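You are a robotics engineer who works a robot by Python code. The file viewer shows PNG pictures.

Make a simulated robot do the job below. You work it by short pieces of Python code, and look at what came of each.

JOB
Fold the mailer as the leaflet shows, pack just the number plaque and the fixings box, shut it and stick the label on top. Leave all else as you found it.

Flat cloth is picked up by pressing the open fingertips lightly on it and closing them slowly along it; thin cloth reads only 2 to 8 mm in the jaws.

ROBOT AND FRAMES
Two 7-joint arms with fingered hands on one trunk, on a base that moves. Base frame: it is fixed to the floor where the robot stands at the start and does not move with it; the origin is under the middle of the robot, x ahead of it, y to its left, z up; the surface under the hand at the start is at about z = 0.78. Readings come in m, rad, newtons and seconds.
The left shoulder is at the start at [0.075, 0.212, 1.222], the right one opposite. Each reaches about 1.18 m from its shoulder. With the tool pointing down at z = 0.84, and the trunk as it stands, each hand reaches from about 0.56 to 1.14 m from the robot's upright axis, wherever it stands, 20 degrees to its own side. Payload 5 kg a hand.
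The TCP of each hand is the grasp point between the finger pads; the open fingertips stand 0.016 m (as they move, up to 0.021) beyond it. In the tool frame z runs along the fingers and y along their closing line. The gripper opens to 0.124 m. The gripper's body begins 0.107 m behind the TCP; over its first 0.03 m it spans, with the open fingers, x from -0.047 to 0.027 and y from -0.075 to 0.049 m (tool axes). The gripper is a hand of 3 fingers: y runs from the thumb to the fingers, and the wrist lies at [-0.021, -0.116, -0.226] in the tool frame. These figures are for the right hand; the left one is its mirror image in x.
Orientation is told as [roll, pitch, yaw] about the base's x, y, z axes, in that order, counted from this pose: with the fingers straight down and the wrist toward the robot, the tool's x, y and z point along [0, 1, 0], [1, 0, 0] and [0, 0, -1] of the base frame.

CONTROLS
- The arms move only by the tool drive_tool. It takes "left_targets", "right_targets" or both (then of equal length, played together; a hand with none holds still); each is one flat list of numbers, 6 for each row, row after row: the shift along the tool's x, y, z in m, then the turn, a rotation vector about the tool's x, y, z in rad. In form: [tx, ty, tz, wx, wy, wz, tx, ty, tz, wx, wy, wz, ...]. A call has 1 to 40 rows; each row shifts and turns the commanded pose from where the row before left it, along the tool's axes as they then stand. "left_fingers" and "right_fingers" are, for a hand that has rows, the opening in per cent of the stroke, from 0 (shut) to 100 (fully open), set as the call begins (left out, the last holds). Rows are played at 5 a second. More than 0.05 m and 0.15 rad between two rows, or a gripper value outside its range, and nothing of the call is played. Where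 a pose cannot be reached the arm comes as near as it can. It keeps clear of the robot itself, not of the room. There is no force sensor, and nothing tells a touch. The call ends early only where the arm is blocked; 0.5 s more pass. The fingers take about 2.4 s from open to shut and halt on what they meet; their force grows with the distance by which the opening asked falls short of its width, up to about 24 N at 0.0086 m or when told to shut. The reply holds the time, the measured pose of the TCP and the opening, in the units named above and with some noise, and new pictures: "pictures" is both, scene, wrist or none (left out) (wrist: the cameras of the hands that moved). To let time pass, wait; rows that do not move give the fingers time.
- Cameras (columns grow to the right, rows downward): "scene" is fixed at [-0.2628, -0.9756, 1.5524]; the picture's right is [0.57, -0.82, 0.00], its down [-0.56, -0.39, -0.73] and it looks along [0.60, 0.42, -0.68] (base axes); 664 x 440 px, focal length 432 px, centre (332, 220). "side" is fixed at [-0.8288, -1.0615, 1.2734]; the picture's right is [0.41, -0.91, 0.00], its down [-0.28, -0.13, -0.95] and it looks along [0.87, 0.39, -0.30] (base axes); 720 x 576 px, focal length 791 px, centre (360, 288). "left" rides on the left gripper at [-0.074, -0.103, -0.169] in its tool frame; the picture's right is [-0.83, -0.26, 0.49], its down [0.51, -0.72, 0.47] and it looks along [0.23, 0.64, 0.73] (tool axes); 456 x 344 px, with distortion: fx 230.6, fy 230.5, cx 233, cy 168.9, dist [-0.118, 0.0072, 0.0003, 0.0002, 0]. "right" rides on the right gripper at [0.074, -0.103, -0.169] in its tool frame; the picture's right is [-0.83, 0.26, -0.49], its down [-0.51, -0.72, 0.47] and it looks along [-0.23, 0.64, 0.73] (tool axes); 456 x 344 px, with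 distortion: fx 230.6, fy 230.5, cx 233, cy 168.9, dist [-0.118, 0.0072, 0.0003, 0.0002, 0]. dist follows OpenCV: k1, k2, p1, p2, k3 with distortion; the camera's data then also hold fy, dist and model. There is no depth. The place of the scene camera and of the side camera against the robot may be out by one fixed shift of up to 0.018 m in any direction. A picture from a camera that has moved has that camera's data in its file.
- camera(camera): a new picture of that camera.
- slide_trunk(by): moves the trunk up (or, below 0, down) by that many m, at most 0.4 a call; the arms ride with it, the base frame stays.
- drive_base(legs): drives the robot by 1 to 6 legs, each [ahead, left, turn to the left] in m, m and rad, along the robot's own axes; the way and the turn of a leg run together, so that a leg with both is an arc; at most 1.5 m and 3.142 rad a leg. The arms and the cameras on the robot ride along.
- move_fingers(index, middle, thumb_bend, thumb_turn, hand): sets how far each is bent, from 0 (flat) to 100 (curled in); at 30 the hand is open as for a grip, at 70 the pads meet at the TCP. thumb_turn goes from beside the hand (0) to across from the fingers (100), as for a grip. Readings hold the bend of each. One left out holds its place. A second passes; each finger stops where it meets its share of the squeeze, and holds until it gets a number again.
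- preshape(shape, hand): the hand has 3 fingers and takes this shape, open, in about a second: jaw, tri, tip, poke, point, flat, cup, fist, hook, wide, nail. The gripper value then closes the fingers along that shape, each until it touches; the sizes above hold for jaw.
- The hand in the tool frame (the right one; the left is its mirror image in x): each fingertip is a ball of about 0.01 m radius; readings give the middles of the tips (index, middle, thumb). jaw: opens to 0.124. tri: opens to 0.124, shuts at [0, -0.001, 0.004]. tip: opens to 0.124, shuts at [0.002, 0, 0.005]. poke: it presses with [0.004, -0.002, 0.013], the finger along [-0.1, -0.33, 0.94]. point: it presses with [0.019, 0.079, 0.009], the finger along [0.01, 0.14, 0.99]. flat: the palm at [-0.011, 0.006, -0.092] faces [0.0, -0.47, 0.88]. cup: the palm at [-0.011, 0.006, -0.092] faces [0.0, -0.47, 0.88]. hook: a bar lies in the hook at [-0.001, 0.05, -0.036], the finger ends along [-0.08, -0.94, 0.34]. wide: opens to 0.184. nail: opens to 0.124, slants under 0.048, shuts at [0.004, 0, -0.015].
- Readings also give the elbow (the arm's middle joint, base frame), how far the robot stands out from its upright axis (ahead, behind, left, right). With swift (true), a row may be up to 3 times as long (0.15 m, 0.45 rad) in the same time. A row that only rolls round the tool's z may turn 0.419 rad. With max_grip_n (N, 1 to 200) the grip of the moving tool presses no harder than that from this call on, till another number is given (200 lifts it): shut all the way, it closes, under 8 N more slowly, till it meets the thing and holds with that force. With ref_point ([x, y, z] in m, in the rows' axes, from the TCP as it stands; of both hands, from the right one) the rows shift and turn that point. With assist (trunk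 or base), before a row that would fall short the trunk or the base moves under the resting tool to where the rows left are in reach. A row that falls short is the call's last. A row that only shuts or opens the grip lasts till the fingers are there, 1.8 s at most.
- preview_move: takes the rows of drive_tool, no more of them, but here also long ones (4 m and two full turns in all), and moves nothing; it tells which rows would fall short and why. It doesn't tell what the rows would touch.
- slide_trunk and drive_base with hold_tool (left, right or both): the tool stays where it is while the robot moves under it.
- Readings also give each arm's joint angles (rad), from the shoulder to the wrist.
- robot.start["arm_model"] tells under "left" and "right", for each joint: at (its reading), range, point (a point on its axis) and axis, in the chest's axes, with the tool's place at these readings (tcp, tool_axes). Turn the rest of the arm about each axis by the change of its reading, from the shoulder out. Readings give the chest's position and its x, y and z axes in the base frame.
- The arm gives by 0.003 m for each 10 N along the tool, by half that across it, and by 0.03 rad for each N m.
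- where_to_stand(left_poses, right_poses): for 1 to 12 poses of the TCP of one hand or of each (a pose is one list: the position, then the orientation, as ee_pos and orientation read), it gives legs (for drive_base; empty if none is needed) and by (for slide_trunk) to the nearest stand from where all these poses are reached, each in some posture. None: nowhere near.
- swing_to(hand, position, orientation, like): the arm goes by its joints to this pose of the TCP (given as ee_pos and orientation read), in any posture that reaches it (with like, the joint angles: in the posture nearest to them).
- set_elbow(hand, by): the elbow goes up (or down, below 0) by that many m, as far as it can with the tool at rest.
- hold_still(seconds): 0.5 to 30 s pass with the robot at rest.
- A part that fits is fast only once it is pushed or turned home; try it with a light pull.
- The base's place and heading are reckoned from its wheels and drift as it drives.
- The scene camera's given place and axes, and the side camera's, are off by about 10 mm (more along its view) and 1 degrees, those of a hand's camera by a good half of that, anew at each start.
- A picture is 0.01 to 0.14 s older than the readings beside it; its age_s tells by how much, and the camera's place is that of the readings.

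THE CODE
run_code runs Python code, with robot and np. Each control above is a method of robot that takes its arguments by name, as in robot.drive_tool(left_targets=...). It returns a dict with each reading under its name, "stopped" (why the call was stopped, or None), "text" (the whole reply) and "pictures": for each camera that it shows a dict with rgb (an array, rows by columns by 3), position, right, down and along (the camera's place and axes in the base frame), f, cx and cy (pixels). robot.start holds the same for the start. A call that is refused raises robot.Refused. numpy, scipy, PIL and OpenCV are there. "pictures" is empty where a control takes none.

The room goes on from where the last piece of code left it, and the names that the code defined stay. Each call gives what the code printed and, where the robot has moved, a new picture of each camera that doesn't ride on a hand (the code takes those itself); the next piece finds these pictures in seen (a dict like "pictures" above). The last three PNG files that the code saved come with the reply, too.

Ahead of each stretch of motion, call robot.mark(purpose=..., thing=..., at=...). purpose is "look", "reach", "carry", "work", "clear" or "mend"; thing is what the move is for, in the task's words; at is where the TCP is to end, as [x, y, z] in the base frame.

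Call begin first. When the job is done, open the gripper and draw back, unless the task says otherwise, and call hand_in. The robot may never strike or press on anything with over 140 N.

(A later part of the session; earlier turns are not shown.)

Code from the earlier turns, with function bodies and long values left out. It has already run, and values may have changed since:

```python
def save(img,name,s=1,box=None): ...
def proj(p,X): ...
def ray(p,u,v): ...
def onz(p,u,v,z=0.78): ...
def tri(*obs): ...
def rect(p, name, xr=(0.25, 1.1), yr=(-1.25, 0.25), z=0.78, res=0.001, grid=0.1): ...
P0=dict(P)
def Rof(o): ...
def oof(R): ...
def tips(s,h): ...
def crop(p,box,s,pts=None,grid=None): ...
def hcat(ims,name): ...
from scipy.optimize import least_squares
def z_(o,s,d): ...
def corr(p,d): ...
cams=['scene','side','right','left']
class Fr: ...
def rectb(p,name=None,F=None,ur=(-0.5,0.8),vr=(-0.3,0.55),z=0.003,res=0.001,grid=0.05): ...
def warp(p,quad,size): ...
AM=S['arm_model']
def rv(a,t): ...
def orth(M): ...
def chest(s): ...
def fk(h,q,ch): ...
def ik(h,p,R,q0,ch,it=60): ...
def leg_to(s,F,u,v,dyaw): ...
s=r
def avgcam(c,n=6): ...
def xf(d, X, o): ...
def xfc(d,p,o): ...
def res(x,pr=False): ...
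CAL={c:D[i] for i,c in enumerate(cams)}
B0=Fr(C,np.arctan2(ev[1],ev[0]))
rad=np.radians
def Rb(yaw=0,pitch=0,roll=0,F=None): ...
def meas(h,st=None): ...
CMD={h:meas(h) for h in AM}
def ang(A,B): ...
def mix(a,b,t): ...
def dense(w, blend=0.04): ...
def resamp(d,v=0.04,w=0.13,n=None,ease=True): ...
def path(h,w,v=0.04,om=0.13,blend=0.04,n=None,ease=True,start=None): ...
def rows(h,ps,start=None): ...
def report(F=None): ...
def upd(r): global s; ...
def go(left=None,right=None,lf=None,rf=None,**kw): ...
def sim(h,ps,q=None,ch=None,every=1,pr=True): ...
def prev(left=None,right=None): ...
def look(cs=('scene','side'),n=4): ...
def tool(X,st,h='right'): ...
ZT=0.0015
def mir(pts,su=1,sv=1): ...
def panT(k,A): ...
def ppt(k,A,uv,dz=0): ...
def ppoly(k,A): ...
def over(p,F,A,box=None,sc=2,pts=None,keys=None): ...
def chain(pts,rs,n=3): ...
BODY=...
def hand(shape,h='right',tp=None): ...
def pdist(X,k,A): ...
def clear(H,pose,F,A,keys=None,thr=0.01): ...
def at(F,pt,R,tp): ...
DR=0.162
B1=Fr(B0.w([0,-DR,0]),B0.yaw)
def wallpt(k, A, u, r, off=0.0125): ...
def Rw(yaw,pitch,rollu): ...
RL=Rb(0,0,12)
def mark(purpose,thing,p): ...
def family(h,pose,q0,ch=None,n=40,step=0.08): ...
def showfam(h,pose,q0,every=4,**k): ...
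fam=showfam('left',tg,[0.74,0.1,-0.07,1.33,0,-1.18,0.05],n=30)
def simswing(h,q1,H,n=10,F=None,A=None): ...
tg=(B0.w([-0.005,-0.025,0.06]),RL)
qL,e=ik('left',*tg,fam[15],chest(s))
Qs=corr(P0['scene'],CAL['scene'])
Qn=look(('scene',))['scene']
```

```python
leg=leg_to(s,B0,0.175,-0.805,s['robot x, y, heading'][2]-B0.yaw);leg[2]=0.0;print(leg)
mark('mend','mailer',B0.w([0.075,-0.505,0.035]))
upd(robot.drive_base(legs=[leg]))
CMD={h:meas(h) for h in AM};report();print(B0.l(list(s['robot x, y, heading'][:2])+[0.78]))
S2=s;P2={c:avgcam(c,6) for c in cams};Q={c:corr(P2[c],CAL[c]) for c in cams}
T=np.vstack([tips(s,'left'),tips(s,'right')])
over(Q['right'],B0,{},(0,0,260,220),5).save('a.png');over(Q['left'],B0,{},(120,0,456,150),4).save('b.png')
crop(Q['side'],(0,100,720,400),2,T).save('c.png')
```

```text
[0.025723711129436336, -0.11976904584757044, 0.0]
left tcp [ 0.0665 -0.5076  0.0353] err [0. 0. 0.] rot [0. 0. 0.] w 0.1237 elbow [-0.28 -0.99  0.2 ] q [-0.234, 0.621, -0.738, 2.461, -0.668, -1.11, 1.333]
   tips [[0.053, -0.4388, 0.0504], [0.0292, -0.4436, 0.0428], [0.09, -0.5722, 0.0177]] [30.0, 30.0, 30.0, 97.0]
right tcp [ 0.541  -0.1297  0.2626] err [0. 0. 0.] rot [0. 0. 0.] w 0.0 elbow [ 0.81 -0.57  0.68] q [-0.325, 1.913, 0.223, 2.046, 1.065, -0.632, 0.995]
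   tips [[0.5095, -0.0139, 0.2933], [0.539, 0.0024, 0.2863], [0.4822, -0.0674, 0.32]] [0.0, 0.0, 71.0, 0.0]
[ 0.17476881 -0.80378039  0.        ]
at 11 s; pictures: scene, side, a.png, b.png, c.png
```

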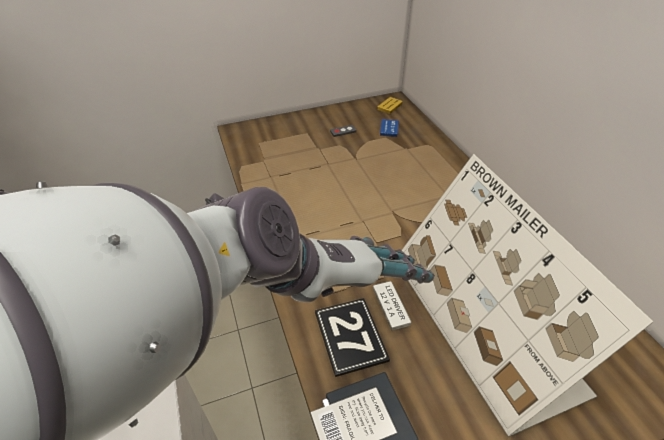

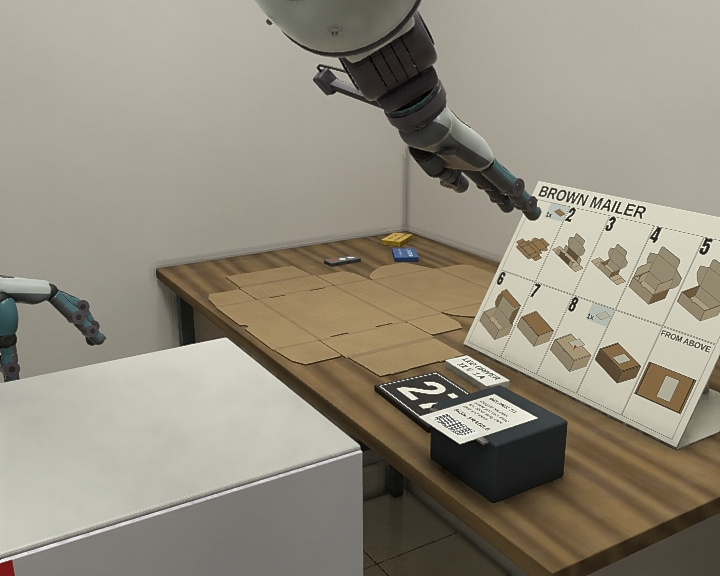

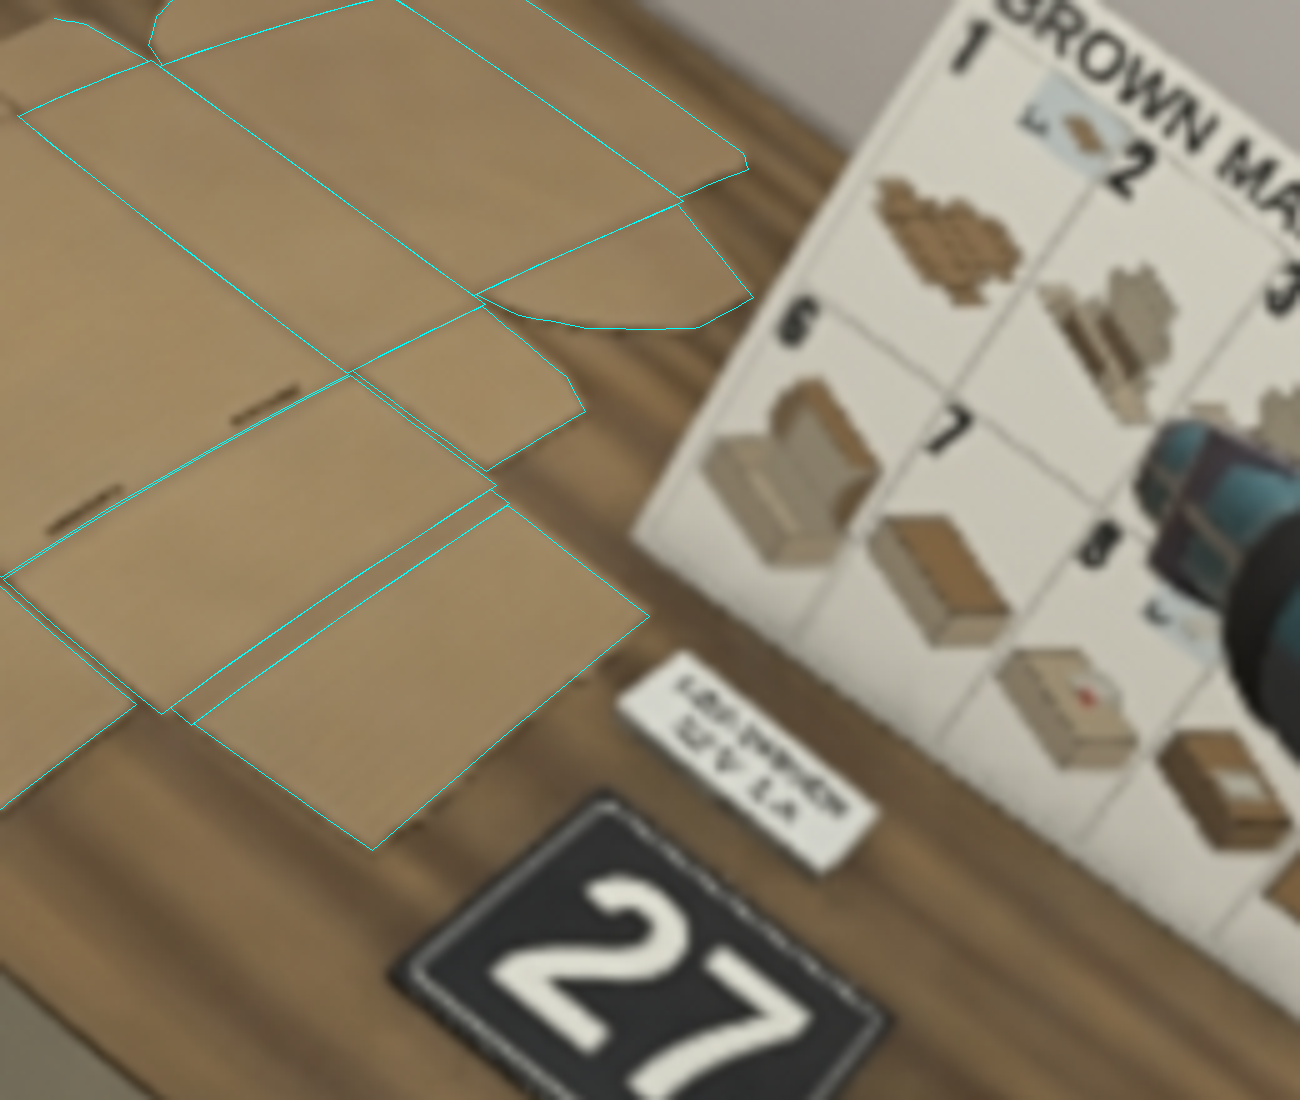

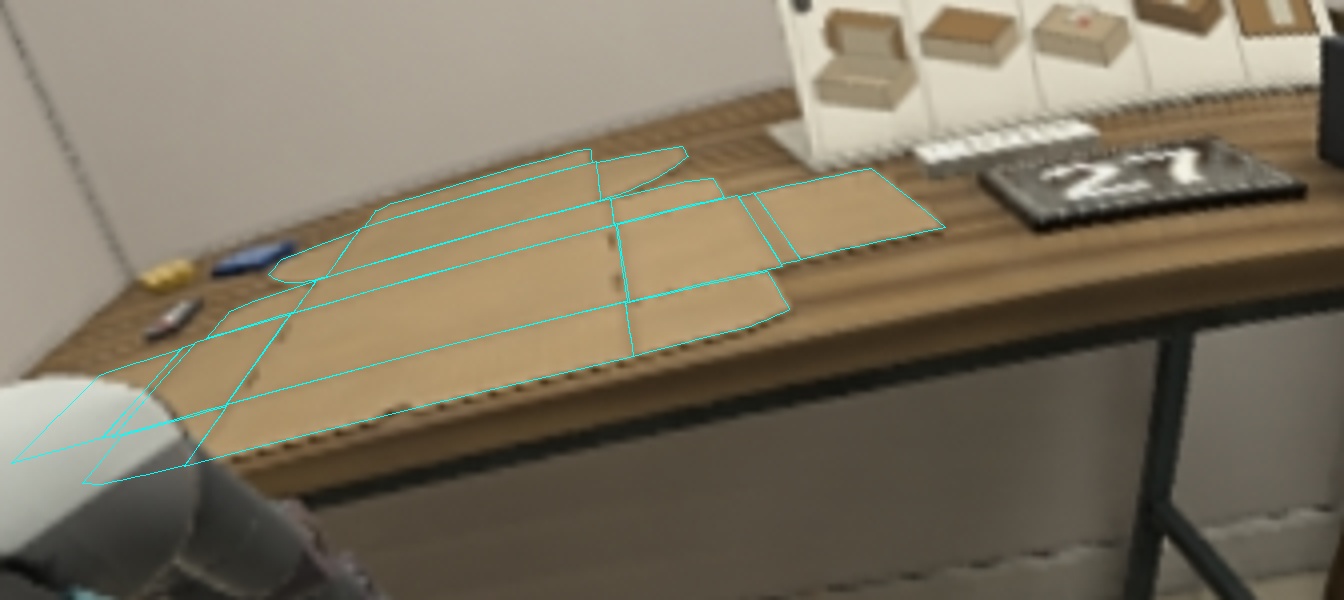

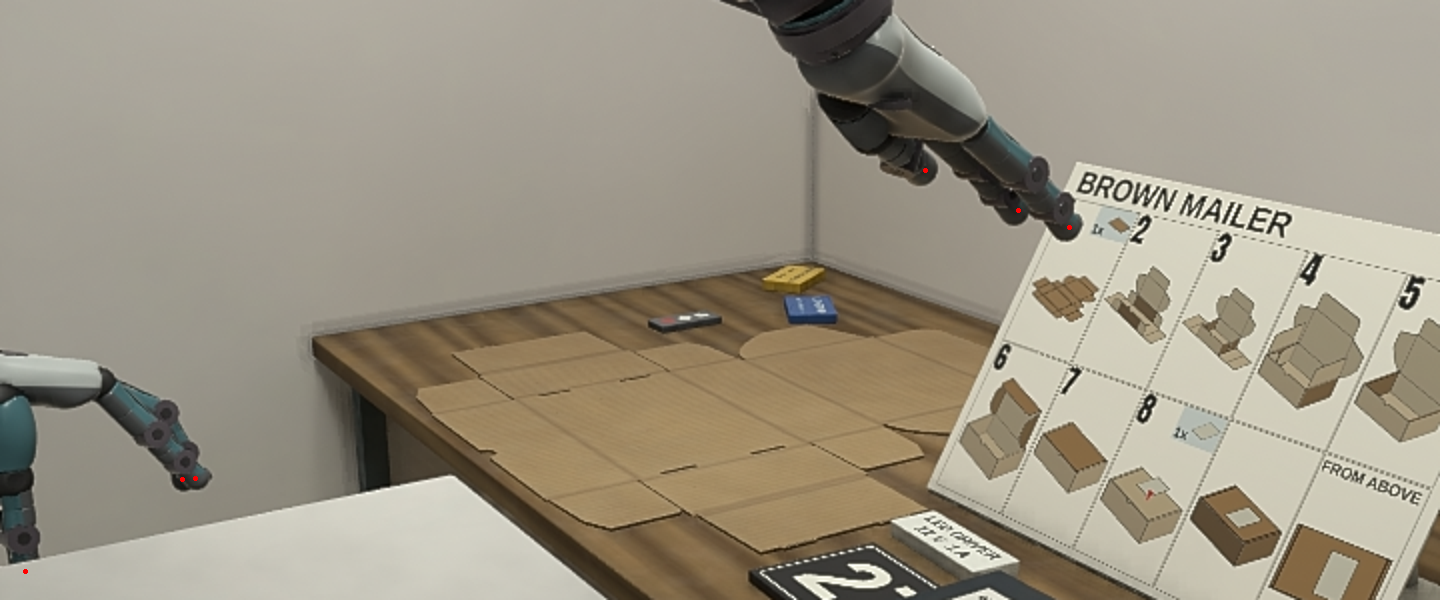

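```python
pl=path('left',[(B0.w([0.02,-0.28,0.11]),Rb(0,5,4)),(B0.w([-0.005,-0.025,0.075]),RL),(B0.w([-0.005,-0.025,0.028]),RL)],v=0.045,blend=0.08)
sim('left',pl,every=2)
mark('reach','mailer',B0.w([-0.005,-0.025,0.014]))
ok=go(left=pl[:5],lf=65);report()
if ok and B0.l(s['left_elbow'])[0]>-0.34:
    go(left=pl[5:]);report()
print(s['left_fingertips'],s['clock'])
```

```text
0 e0.000 q [-0.16  0.62 -0.73  2.47 -0.57 -1.16  1.25] marg 0.05 el [-0.28 -0.97  0.19] wr [ 0.04 -0.66  0.23]
2 e0.000 q [ 0.1   0.6  -0.71  2.44 -0.29 -1.34  1.01] marg 0.07 el [-0.28 -0.86  0.16] wr [ 0.03 -0.57  0.27]
4 e0.000 q [ 0.35  0.56 -0.69  2.35 -0.06 -1.47  0.82] marg 0.16 el [-0.28 -0.76  0.15] wr [ 0.02 -0.47  0.3 ]
6 e0.000 q [ 0.54  0.51 -0.69  2.19  0.07 -1.52  0.69] marg 0.32 el [-0.27 -0.68  0.16] wr [ 0.02 -0.38  0.32]
8 e0.000 q [ 0.68  0.44 -0.7   1.98  0.12 -1.49  0.61] marg 0.52 el [-0.25 -0.61  0.17] wr [ 0.02 -0.29  0.31]
10 e0.000 q [ 0.81  0.37 -0.72  1.73  0.14 -1.43  0.54] marg 0.57 el [-0.22 -0.56  0.19] wr [ 0.02 -0.2   0.31]
12 e0.000 q [ 0.88  0.3  -0.74  1.51  0.13 -1.33  0.5 ] marg 0.68 el [-0.2  -0.52  0.2 ] wr [ 0.02 -0.14  0.27]
13 e0.000 q [ 0.87  0.3  -0.75  1.48  0.12 -1.3   0.51] marg 0.70 el [-0.19 -0.52  0.2 ] wr [ 0.02 -0.14  0.25]
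>> left joints allow a turn about the tool's z of: [5.236, -1.745]
left tcp [ 0.0332 -0.3266  0.0921] err [ 3.1  1.5 -0.8] rot [-0.002 -0.003  0.005] w 0.079 elbow [-0.28 -0.76  0.15] q [0.351, 0.546, -0.691, 2.349, -0.061, -1.478, 0.815]
   tips [[0.0371, -0.2766, 0.0929], [0.0145, -0.2778, 0.0928], [0.0363, -0.3769, 0.0823]] [44.0, 44.0, 45.0, 99.0]
right tcp [ 0.5373 -0.1298  0.2626] err [-3.6 -0.2  0. ] rot [ 0.    -0.002  0.   ] w 0.0 elbow [ 0.81 -0.56  0.68] q [-0.321, 1.913, 0.222, 2.046, 1.066, -0.634, 0.993]
   tips [[0.5058, -0.014, 0.2933], [0.5353, 0.0022, 0.2864], [0.4784, -0.0676, 0.3199]] [0.0, 0.0, 71.0, 0.0]
>> left joints allow a turn about the tool's z of: [2.269, -2.269]
left tcp [-0.0015 -0.0245  0.0281] err [3.5 0.5 0.1] rot [-0.003 -0.    -0.   ] w 0.079 elbow [-0.2  -0.52  0.2 ] q [0.878, 0.293, -0.754, 1.477, 0.12, -1.304, 0.511]
   tips [[0.0047, 0.0248, 0.021], [-0.0174, 0.0252, 0.0257], [-0.0028, -0.0757, 0.0251]] [44.0, 44.0, 45.0, 99.0]
right tcp [ 0.5386 -0.1316  0.2641] err [-2.4 -2.   1.5] rot [ 0.002 -0.002  0.   ] w 0.0 elbow [ 0.81 -0.56  0.69] q [-0.321, 1.913, 0.222, 2.046, 1.065, -0.634, 0.993]
   tips [[0.5071, -0.0159, 0.295], [0.5366, 0.0003, 0.2881], [0.4797, -0.0695, 0.3216]] [0.0, 0.0, 71.0, 0.0]
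[[-0.0075, 0.0493, 0.0055], [0.0151, 0.0497, 0.0055], [0.0006, -0.0512, 0.0034]] 15.4
at 15 s; pictures: scene, side
```

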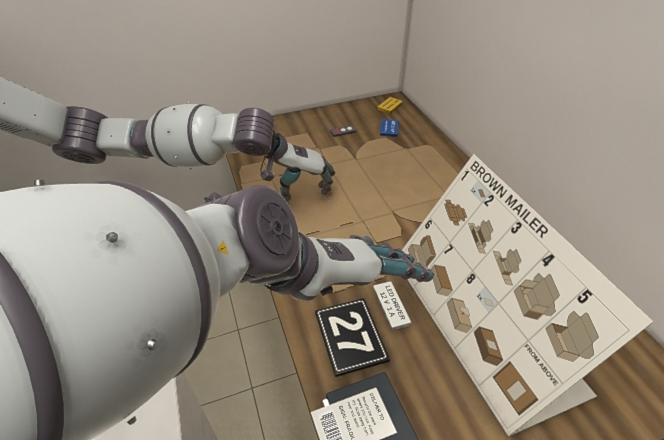

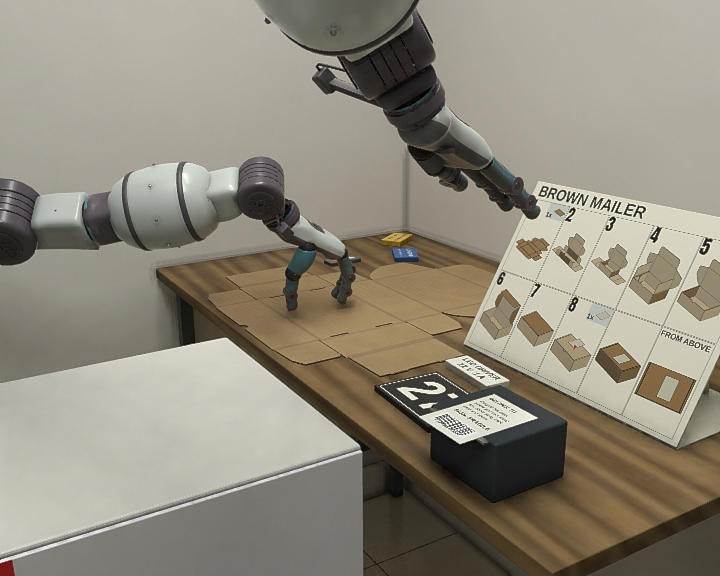

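```python
CMD['left']=(CMD['left'][0]+B0.d([0.0033,0.0008,0]),CMD['left'][1])
CMD['right']=(CMD['right'][0]+B0.d([-0.003,-0.001,0.0007]),CMD['right'][1])
LT=np.array(s['left_fingertips'])
RL=rv(B0.u,rad(2.3))@Rb(0,0,12)
print((LT@RL.T@B0.M).round(4))
mid=(LT[0]+LT[2])/2
tg=at(B0,[0.0,-0.024,ZT+0.010-0.003],RL,mid)
go(left=path('left',[tg],v=0.006));report()
```

```text
[[ 0.0062  0.0495 -0.005 ]
 [-0.0159  0.0497 -0.0002]
 [-0.0013 -0.051  -0.0053]]
>> left joints allow a turn about the tool's z of: [2.443, -2.269]
left tcp [-0.001  -0.0244  0.0197] err [ 1.4 -1.2  6.1] rot [-0.016  0.003  0.001] w 0.0806 elbow [-0.19 -0.53  0.2 ] q [0.864, 0.293, -0.756, 1.468, 0.093, -1.265, 0.525]
   tips [[0.0051, 0.025, 0.0139], [-0.017, 0.0253, 0.0187], [-0.0023, -0.0752, 0.0149]] [44.0, 44.0, 44.0, 100.0]
right tcp [ 0.539  -0.1322  0.2629] err [ 1.1 -1.5 -0.4] rot [ 0.002 -0.002  0.   ] w 0.0 elbow [ 0.81 -0.56  0.69] q [-0.326, 1.915, 0.223, 2.044, 1.065, -0.632, 0.995]
   tips [[0.5075, -0.0164, 0.2938], [0.5371, -0.0002, 0.2869], [0.4801, -0.07, 0.3204]] [0.0, 0.0, 71.0, 0.0]
at 17 s; pictures: scene, side
```

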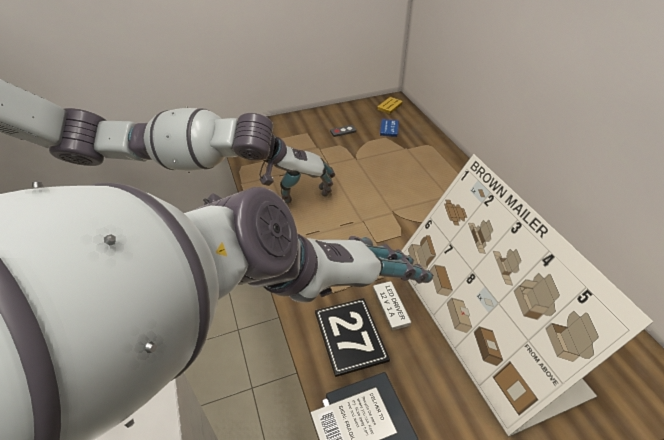

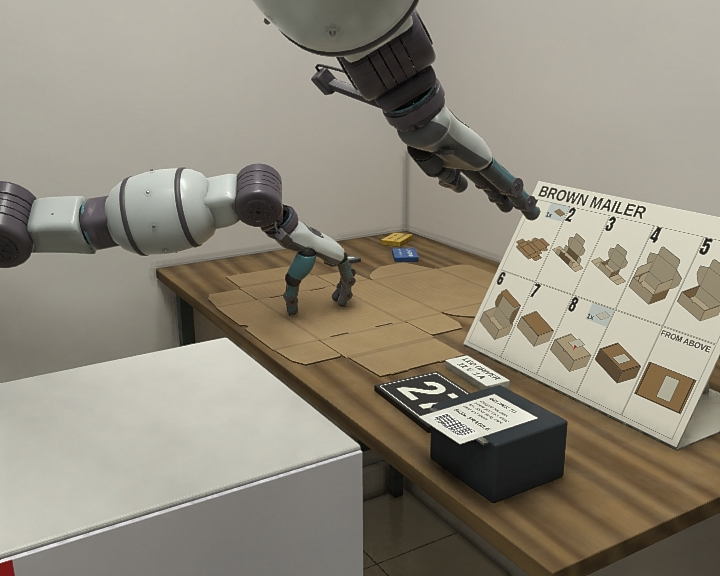

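```python
ZT=0.003
def look(cs=('scene','side'),n=4):
    o={}
    for c in cs:
        q=corr(avgcam(c,n),CAL[c]);q['position']=q['position']+[0,0,0.0015];o[c]=q
    return o
RL=rv(B0.u,rad(1.7))@Rb(0,0,12)
a=at(B0,[0.0,-0.026,0.0107],RL,mid);b=at(B0,[0.0,-0.024-DR,0.0107],RL,mid)
mark('carry','mailer',b[0])
go(left=[a]+path('left',[b],v=0.018,start=a));report()
Q=look(cams)
hcat([over(Q['left'],B1,{},sc=2),over(Q['right'],B1,{},sc=2)],'a.png')
over(Q['side'],B1,{},(90,200,480,420),3.5).save('b.png')
```

```text
>> left joints allow a turn about the tool's z of: [4.014, -2.094]
left tcp [-0.0061 -0.1833  0.0178] err [-3.6  1.9  2. ] rot [ 0.012 -0.003  0.003] w 0.0815 elbow [-0.25 -0.65  0.16] q [0.611, 0.463, -0.759, 1.911, 0.009, -1.4, 0.637]
   tips [[0.0009, -0.1321, 0.0133], [-0.0221, -0.1336, 0.0176], [-0.0074, -0.2356, 0.0135]] [44.0, 44.0, 43.0, 100.0]
right tcp [ 0.5373 -0.1308  0.2637] err [-0.7 -0.2  0.4] rot [ 0.002 -0.002  0.   ] w 0.0 elbow [ 0.81 -0.56  0.68] q [-0.319, 1.913, 0.222, 2.046, 1.066, -0.634, 0.993]
   tips [[0.5058, -0.0151, 0.2946], [0.5353, 0.0011, 0.2877], [0.4784, -0.0687, 0.3212]] [0.0, 0.0, 71.0, 0.0]
at 19 s; pictures: scene, side, a.png, b.png
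```

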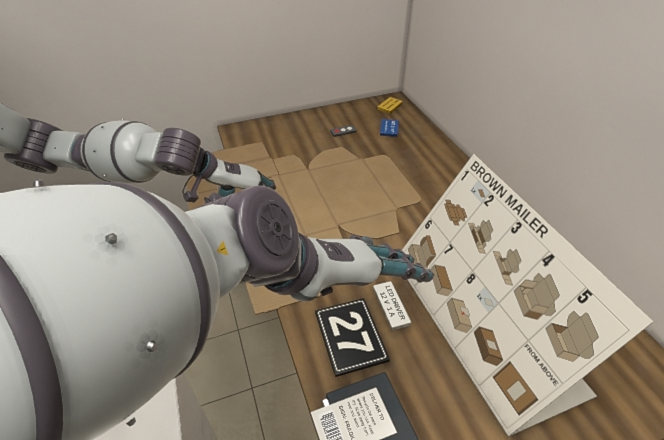

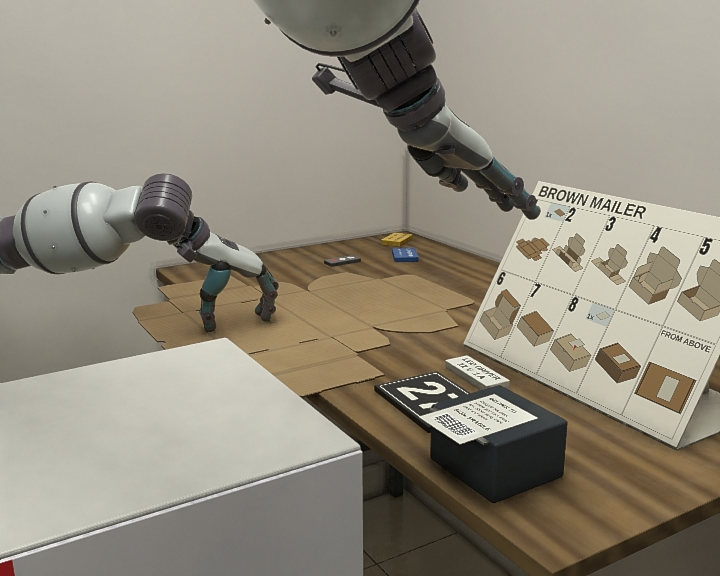

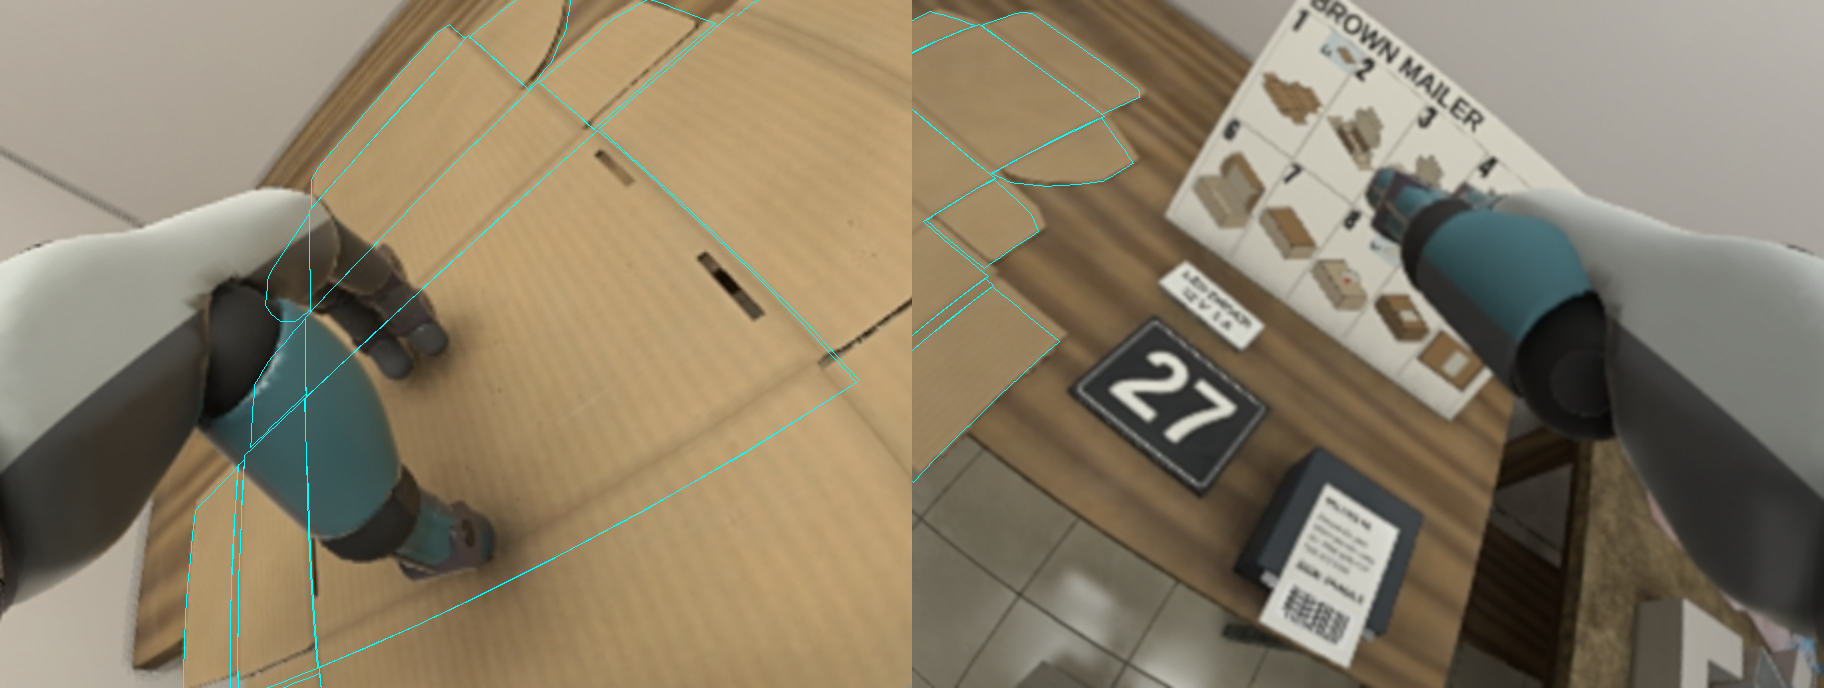

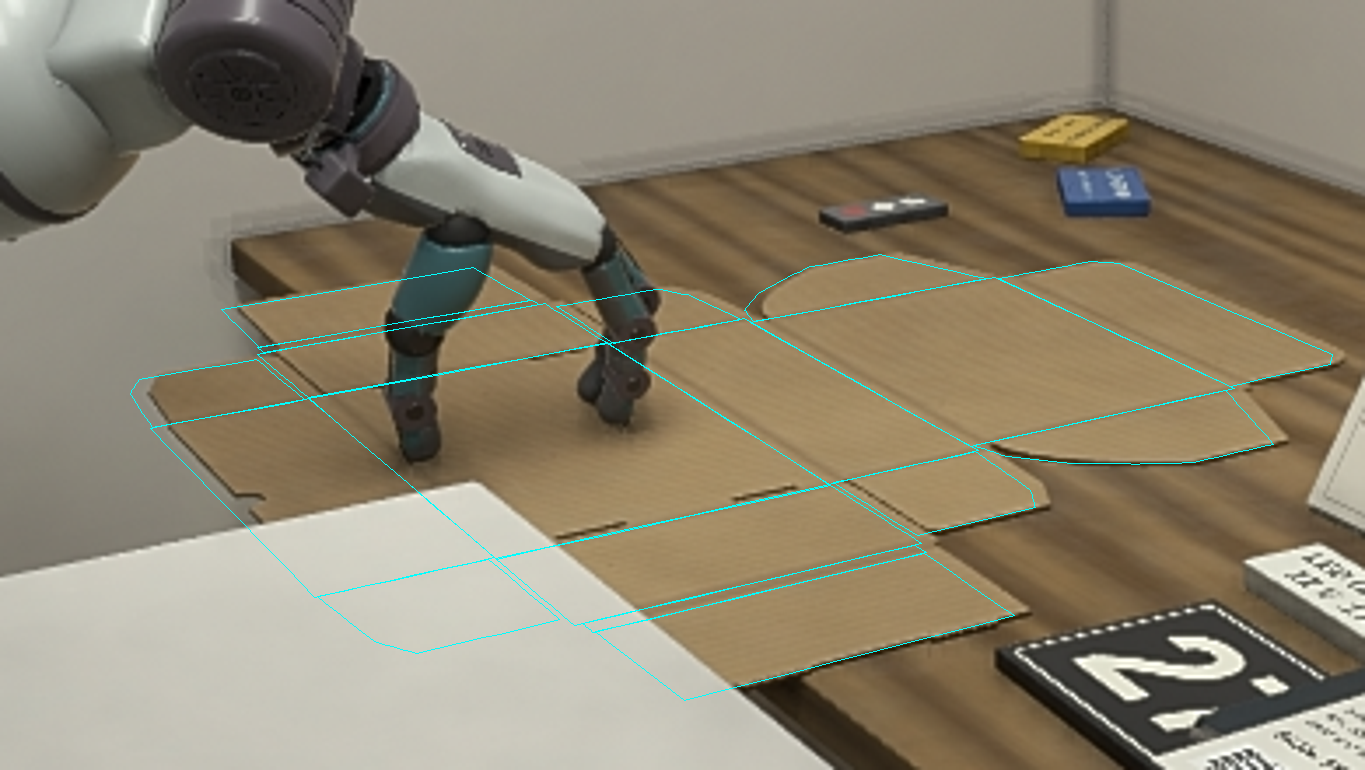

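```python
def fit(obs,F,A=None,free=(),pose=True,pr=True):
    # obs: (cam picture, panel, flat uv, pixel)
    A=dict(A or {})
    def mk(x):
        G=Fr(F.w([x[0],x[1],0]),F.yaw+x[2]) if pose else F
        a=dict(A);a.update({k:x[3+i]*100 for i,k in enumerate(free)});return G,a
    def f(x):
        G,a=mk(x);return np.concatenate([proj(p,G.w(ppt(k,a,uv)))-px for p,k,uv,px in obs]+[x[:3]*(1 if pose else 1e3),[(x[3+i]*100-A.get(k,0))*0.01 for i,k in enumerate(free)]])
    x=least_squares(f,np.r_[0,0,0,[A.get(k,0)/100 for k in free]],loss='soft_l1').x
    G,a=mk(x)
    if pr: print('res',f(x)[:2*len(obs)].reshape(-1,2).round(1).tolist(),'\nframe',B0.l(G.o).round(4),'yaw %.2f'%np.degrees(G.yaw-B0.yaw),{k:round(float(v),1) for k,v in a.items()})
    return G,a
def px(o,sc,x,y): return np.array([o[0]+x/sc,o[1]+y/sc])
L_=Q['left'];Sd=Q['side'];o=(90,200)
B1,_=fit([(L_,'base',(.126,.063),px((0,0),2,597,152)),(L_,'base',(.126,.028),px((0,0),2,631,184)),(L_,'base',(.126,-.028),px((0,0),2,701,255)),(L_,'base',(.126,-.063),px((0,0),2,760,317)),(L_,'base',(.131,-.089),px((0,0),2,826,360)),(L_,'base',(-.131,-.088),px((0,0),2,314,646)),
 (Sd,'base',(.126,.063),px(o,3.5,797,487)),(Sd,'base',(.126,.028),px(o,3.5,733,500)),(Sd,'base',(.126,-.028),px(o,3.5,627,523)),(Sd,'siR',(.313,.08),px(o,3.5,1029,609)),(Sd,'lfR',(.202,.308),px(o,3.5,1287,438)),(Sd,'siL',(-.313,-.08),px(o,3.5,238,304))],B1)
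EDGE=-0.189-B0.l(B1.o)[1];print(EDGE,B1.l(tips(s,'left')))
_hand=hand
def hand(shape,h='right'):
    if shape=='flat':
        o=np.array(chain([(-.014,.038,-.099),(-.014,.0935,-.064),(-.015,.119,-.040),(-.0154,.1311,-.0239)],[.012,.0125,.0115,.0105])+chain([(.013,.03,-.092),(.014,.076,-.063),(.015,.103,-.043),(.016,.1189,-.0308)],[.012,.012,.011,.0105])+chain([(.008,-.04,-.125),(.036,.007,-.095),(.047,.044,-.073),(.0502,.0694,-.0574)],[.02,.015,.013,.0115])+BODY)
        if h=='left': o[:,0]*=-1
        return o
    return _hand(shape,h)
HF=hand('flat');iT=np.array([.016,.1189,-.0308]);mT=np.array([-.0154,.1311,-.0239]);tT=np.array([.0502,.0694,-.0574])
def wallpt(k,A,u,r,off=0.0135):
    v=(0.088+r)*(1 if k=='back' else -1);return ppt(k,A,(u,v),-off)
tg=at(B1,[0.25,0.165,0.035],Rw(90,30,0),iT)
fam=showfam('right',tg,[0.8,0.8,-1,1.1,0,-1,0.5],every=5)
```

```text
res [[0.5, -0.2], [0.1, -0.2], [0.1, -0.4], [-0.3, -0.6], [-0.2, 2.1], [-0.4, 0.4], [-0.2, -0.5], [-0.0, -0.2], [0.3, -0.2], [0.5, -0.1], [0.0, 0.2], [0.0, 0.4]] 
frame [-0.003  -0.1511  0.    ] yaw -0.08 {}
-0.03785320156555025 [[ 0.00386588  0.01906614  0.01325737]
 [-0.01911474  0.01748604  0.01759374]
 [-0.0042496  -0.08446859  0.01345703]]
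0 [ 1.17  0.44 -0.95  0.37  2.27 -1.41 -1.99] el [ 0.51 -0.36  0.31]
at 19 s; pictures: none, as the robot has not moved
```

```python
from scipy.optimize import minimize
def shoulder(h): return fk(h,s[h+'_joint angles'],chest(s))[2][1]
print(B0.l(shoulder('right')),B0.l(shoulder('left')))
WR_=np.array([-.0213,-.1159,-.2255])
def behind(H,pose,F,A,keys):
    # least clearance on the outer side, for spheres over or near these panels
    X=F.l(pose[0]+H[:,:3]@pose[1].T);m=1
    for k in keys:
        d,dz=pdist(X,k,A);d2=np.sqrt(np.maximum(d**2-np.maximum(np.abs(dz)-0.00125,0)**2,0))
        c=np.where(dz<0,d-H[:,3],np.where(d2<H[:,3],-dz-H[:,3],d2-H[:,3]));m=min(m,c.min())
    return m
prevx=np.array([88,30,5.]);plan={}
for th in [22,30,40,50,60,70,80,90,100,115]:
    A={'back':th}
    def po(x): return at(B1,wallpt('back',A,0.112,0.072,0.014),Rw(*x),iT)
    def c(x):
        P_=po(x);X=B0.l(P_[0]+HF[:,:3]@P_[1].T)
        pen=max(0,-0.001-behind(HF,P_,B1,A,['back','ebR','lid','lfR']))
        tb=max(0,0.006-(X[:,2]-HF[:,3]).min());rc=max(0,np.linalg.norm(P_[0]+P_[1]@WR_-shoulder('right'))-0.895)
        return (pen*1000)**2*3+(tb*1000)**2*3+(rc*1000)**2*0.3+0.02*np.sum((x-prevx)**2)
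    r=minimize(c,prevx,method='Nelder-Mead',options=dict(xatol=0.3,fatol=0.05,initial_simplex=np.vstack([prevx,prevx+np.eye(3)*6])));x=r.x;prevx=x;plan[th]=x
    print(th,x.round(0),round(r.fun,1),clear(HF,po(x),B1,A),'reach %.3f'%np.linalg.norm(po(x)[0]+po(x)[1]@WR_-shoulder('right')))
```

```text
[ 0.37910988 -0.74318229  0.56404122] [-0.04079722 -0.79745559  0.56407541]
22 [87. 29.  8.] 465.9 {'back': (-2, 16, 'out'), 'lid': (-1, 5, 'out'), 'ebR': (-11, 25, 'out'), 'lfR': (-11, 3, 'out'), 'table': (0, 26)} reach 0.907
30 [90. 29. 15.] 248.5 {'back': (-2, 16, 'out'), 'lid': (-1, 5, 'out'), 'ebR': (-9, 26, 'out'), 'lfR': (-9, 3, 'out'), 'table': (6, 47)} reach 0.905
40 [93. 31. 23.] 109.3 {'back': (-1, 16, 'out'), 'lid': (0, 5, 'out'), 'ebR': (-6, 26, 'out'), 'lfR': (-6, 3, 'out'), 'table': (7, 47)} reach 0.903
50 [95. 34. 32.] 26.0 {'back': (0, 16, 'out'), 'lid': (1, 5, 'out'), 'ebR': (-4, 29, 'out'), 'lfR': (-4, 3, 'out'), 'table': (7, 47)} reach 0.899
60 [97. 37. 40.] 1.6 {'back': (1, 19, 'out'), 'lid': (3, 5, 'out'), 'ebR': (-1, 29, 'out'), 'lfR': (0, 3, 'out'), 'table': (8, 47)} reach 0.895
70 [99. 40. 44.] 0.5 {'back': (1, 19, 'out'), 'lid': (7, 5, 'out'), 'ebR': (-1, 29, 'out'), 'lfR': (7, 3, 'out')} reach 0.895
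80 [102.  42.  46.] 0.4 {'back': (1, 19, 'out'), 'lid': (8, 18, 'out'), 'ebR': (-1, 29, 'out'), 'lfR': (10, 17, 'out')} reach 0.895
90 [105.  45.  49.] 0.4 {'back': (1, 19, 'out'), 'lid': (8, 19, 'out'), 'ebR': (-1, 29, 'out')} reach 0.894
100 [108.  47.  50.] 0.3 {'back': (1, 19, 'out'), 'lid': (8, 19, 'out'), 'ebR': (-1, 29, 'out')} reach 0.892
115 [113.  48.  52.] 0.7 {'back': (1, 19, 'out'), 'lid': (8, 19, 'out'), 'ebR': (-1, 29, 'out')} reach 0.885
at 19 s; pictures: none, as the robot has not moved
```

```python
mark('reach','mailer back wall',at(B1,[0.24,0.165,0.035],Rw(88,28,3),iT)[0])
upd(robot.slide_trunk(by=-0.06,hold_tool='left'))
CMD['right']=meas('right');report()
print(B0.l(shoulder('right')),B0.l(shoulder('left')))
tg=at(B1,[0.24,0.165,0.075],Rw(88,28,3),iT)
for q0 in ([1.1,0.5,-1.5,0.8,-0.5,1.3,1.0],[1.1,0.5,-1.5,0.8,2.2,-1.3,-2.0]):
    fam=showfam('right',tg,q0,every=6);print()
```

```text
left tcp [-0.0062 -0.1857  0.019 ] err [-3.7 -0.5  3.2] rot [ 0.01  -0.003  0.003] w 0.0787 elbow [-0.26 -0.62  0.09] q [0.752, 0.461, -0.703, 2.073, 0.028, -1.56, 0.59]
   tips [[-0.0001, -0.1333, 0.0146], [-0.0216, -0.1367, 0.019], [-0.0074, -0.2356, 0.0139]] [43.0, 45.0, 46.0, 100.0]
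right tcp [ 0.5371 -0.1322  0.2056] err [0. 0. 0.] rot [0. 0. 0.] w 0.0 elbow [ 0.83 -0.57  0.58] q [-0.049, 1.791, 0.18, 2.115, 1.059, -0.745, 0.92]
   tips [[0.5058, -0.0162, 0.2361], [0.5354, -0.0001, 0.2293], [0.4782, -0.0697, 0.2627]] [0.0, 0.0, 71.0, 0.0]
[ 0.37472411 -0.71518306  0.4972753 ] [-0.04519293 -0.76937934  0.49726088]
0 [ 1.16  0.02  0.69  0.96 -2.46  1.92  1.36] el [ 0.36 -0.37  0.16]
6 [ 1.08  0.15  0.4   0.96 -2.14  1.8   1.47] el [ 0.42 -0.39  0.15]
12 [ 1.04  0.29  0.11  0.96 -1.84  1.65  1.54] el [ 0.48 -0.4   0.15]
18 [ 1.05  0.44 -0.2   0.96 -1.54  1.49  1.56] el [ 0.53 -0.4   0.17]
24 [ 1.11  0.57 -0.51  0.96 -1.25  1.34  1.53] el [ 0.58 -0.4   0.2 ]
30 [ 1.21  0.68 -0.84  0.96 -0.97  1.21  1.46] el [ 0.61 -0.39  0.24]
36 [ 1.34  0.74 -1.18  0.96 -0.69  1.12  1.36] el [ 0.63 -0.37  0.28]
42 [ 1.5   0.77 -1.51  0.96 -0.41  1.05  1.25] el [ 0.64 -0.35  0.33]
48 [ 1.65  0.76 -1.84  0.96 -0.12  1.02  1.11] el [ 0.63 -0.33  0.37]
54 [ 1.78  0.71 -2.15  0.96  0.17  1.02  0.97] el [ 0.61 -0.31  0.4 ]
60 [ 1.9   0.63 -2.46  0.96  0.48  1.07  0.83] el [ 0.59 -0.29  0.43]

0 [ 1.22 -0.04  0.87  0.96  0.47 -1.97 -1.87] el [ 0.34 -0.36  0.18]
6 [ 1.13  0.06  0.59  0.96  0.8  -1.88 -1.74] el [ 0.38 -0.38  0.16]
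12 [ 1.06  0.2   0.3   0.96  1.11 -1.75 -1.64] el [ 0.44 -0.39  0.15]
18 [ 1.04  0.34  0.    0.96  1.41 -1.6  -1.59] el [ 0.5  -0.4   0.15]
24 [ 1.06  0.49 -0.31  0.96  1.71 -1.44 -1.59] el [ 0.55 -0.4   0.18]
30 [ 1.14  0.61 -0.63  0.96  1.99 -1.29 -1.63] el [ 0.59 -0.4   0.21]
36 [ 1.25  0.7  -0.96  0.96  2.27 -1.17 -1.71] el [ 0.62 -0.38  0.26]
42 [ 1.4   0.76 -1.3   0.96  2.55 -1.09 -1.82] el [ 0.63 -0.36  0.3 ]
48 [ 1.55  0.77 -1.63  0.96  2.83 -1.04 -1.94] el [ 0.64 -0.34  0.34]
at 21 s; pictures: scene, side
```

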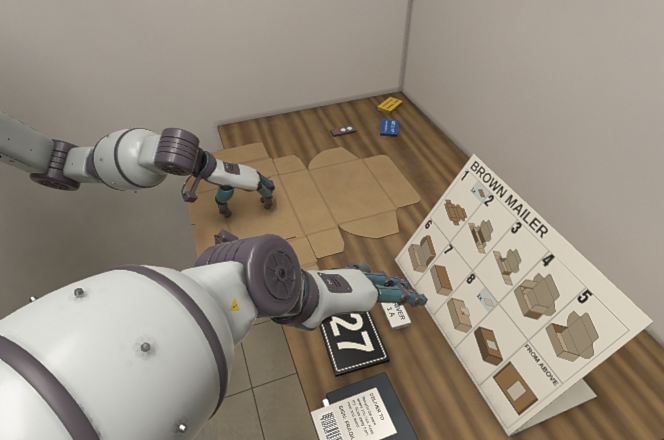

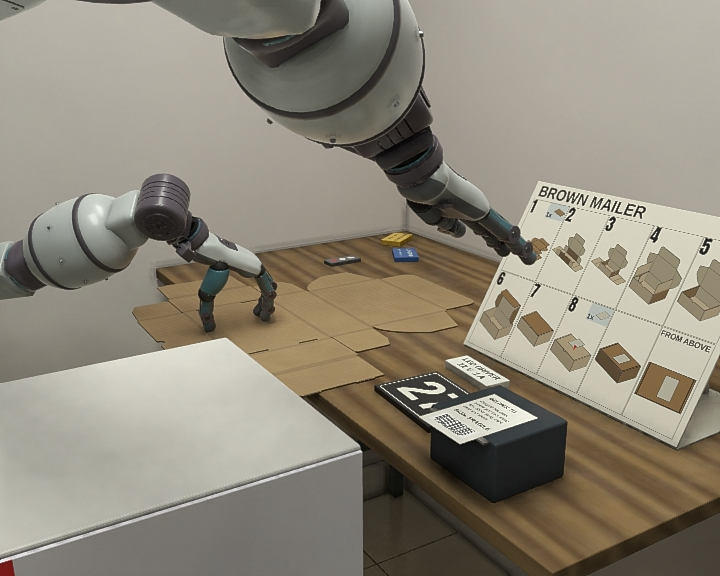

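```python
def rot_about(pose,c,axis,deg):
    R=rv(axis,rad(deg));return (c+R@(pose[0]-c),R@pose[1])
HOLD=(CMD['left'][0]+B0.d([0,0,-0.0005]),CMD['left'][1]);cE=B0.w([0,-0.189,0.0])
pl=[rot_about(HOLD,cE,B0.u,a) for a in (1.5,4.5,8,11.5,15,18,20)]
sim('left',pl,every=6)
mark('work','mailer',pl[-1][0])
go(left=pl);report(B1)
Q=look(cams)
A={'tilt':20,'edge':EDGE}
over(Q['side'],B1,A,(90,180,500,420),3.5).save('a.png')
hcat([over(Q['left'],B1,A,sc=2),over(Q['right'],B1,A,sc=2)],'b.png')
```

```text
0 e0.000 q [ 0.75  0.46 -0.71  2.07  0.   -1.54  0.6 ] marg 0.44 el [-0.26 -0.63  0.09] wr [ 0.02 -0.31  0.23]
6 e0.000 q [ 0.6   0.52 -0.75  2.14 -0.33 -1.26  0.77] marg 0.37 el [-0.27 -0.69  0.08] wr [ 0.02 -0.38  0.18]
>> left joints allow a turn about the tool's z of: [5.061, -2.269]
left tcp [-0.0022 -0.0419  0.0185] err [-2.8 -2.4  2.8] rot [-0.003 -0.005  0.002] w 0.0806 elbow [-0.27 -0.7   0.08] q [0.586, 0.522, -0.731, 2.155, -0.325, -1.265, 0.763]
   tips [[0.0046, 0.0102, 0.0317], [-0.0178, 0.0043, 0.0346], [-0.0037, -0.0858, -0.0026]] [42.0, 45.0, 45.0, 100.0]
right tcp [0.541  0.0207 0.2041] err [ 0.9  1.  -1.5] rot [0. 0. 0.] w 0.0 elbow [ 0.83 -0.57  0.58] q [-0.051, 1.792, 0.18, 2.112, 1.061, -0.742, 0.918]
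   tips [[0.5096, 0.1366, 0.2346], [0.5392, 0.1527, 0.2278], [0.482, 0.0831, 0.2612]] [0.0, 0.0, 71.0, 0.0]
at 23 s; pictures: scene, side, a.png, b.png
```

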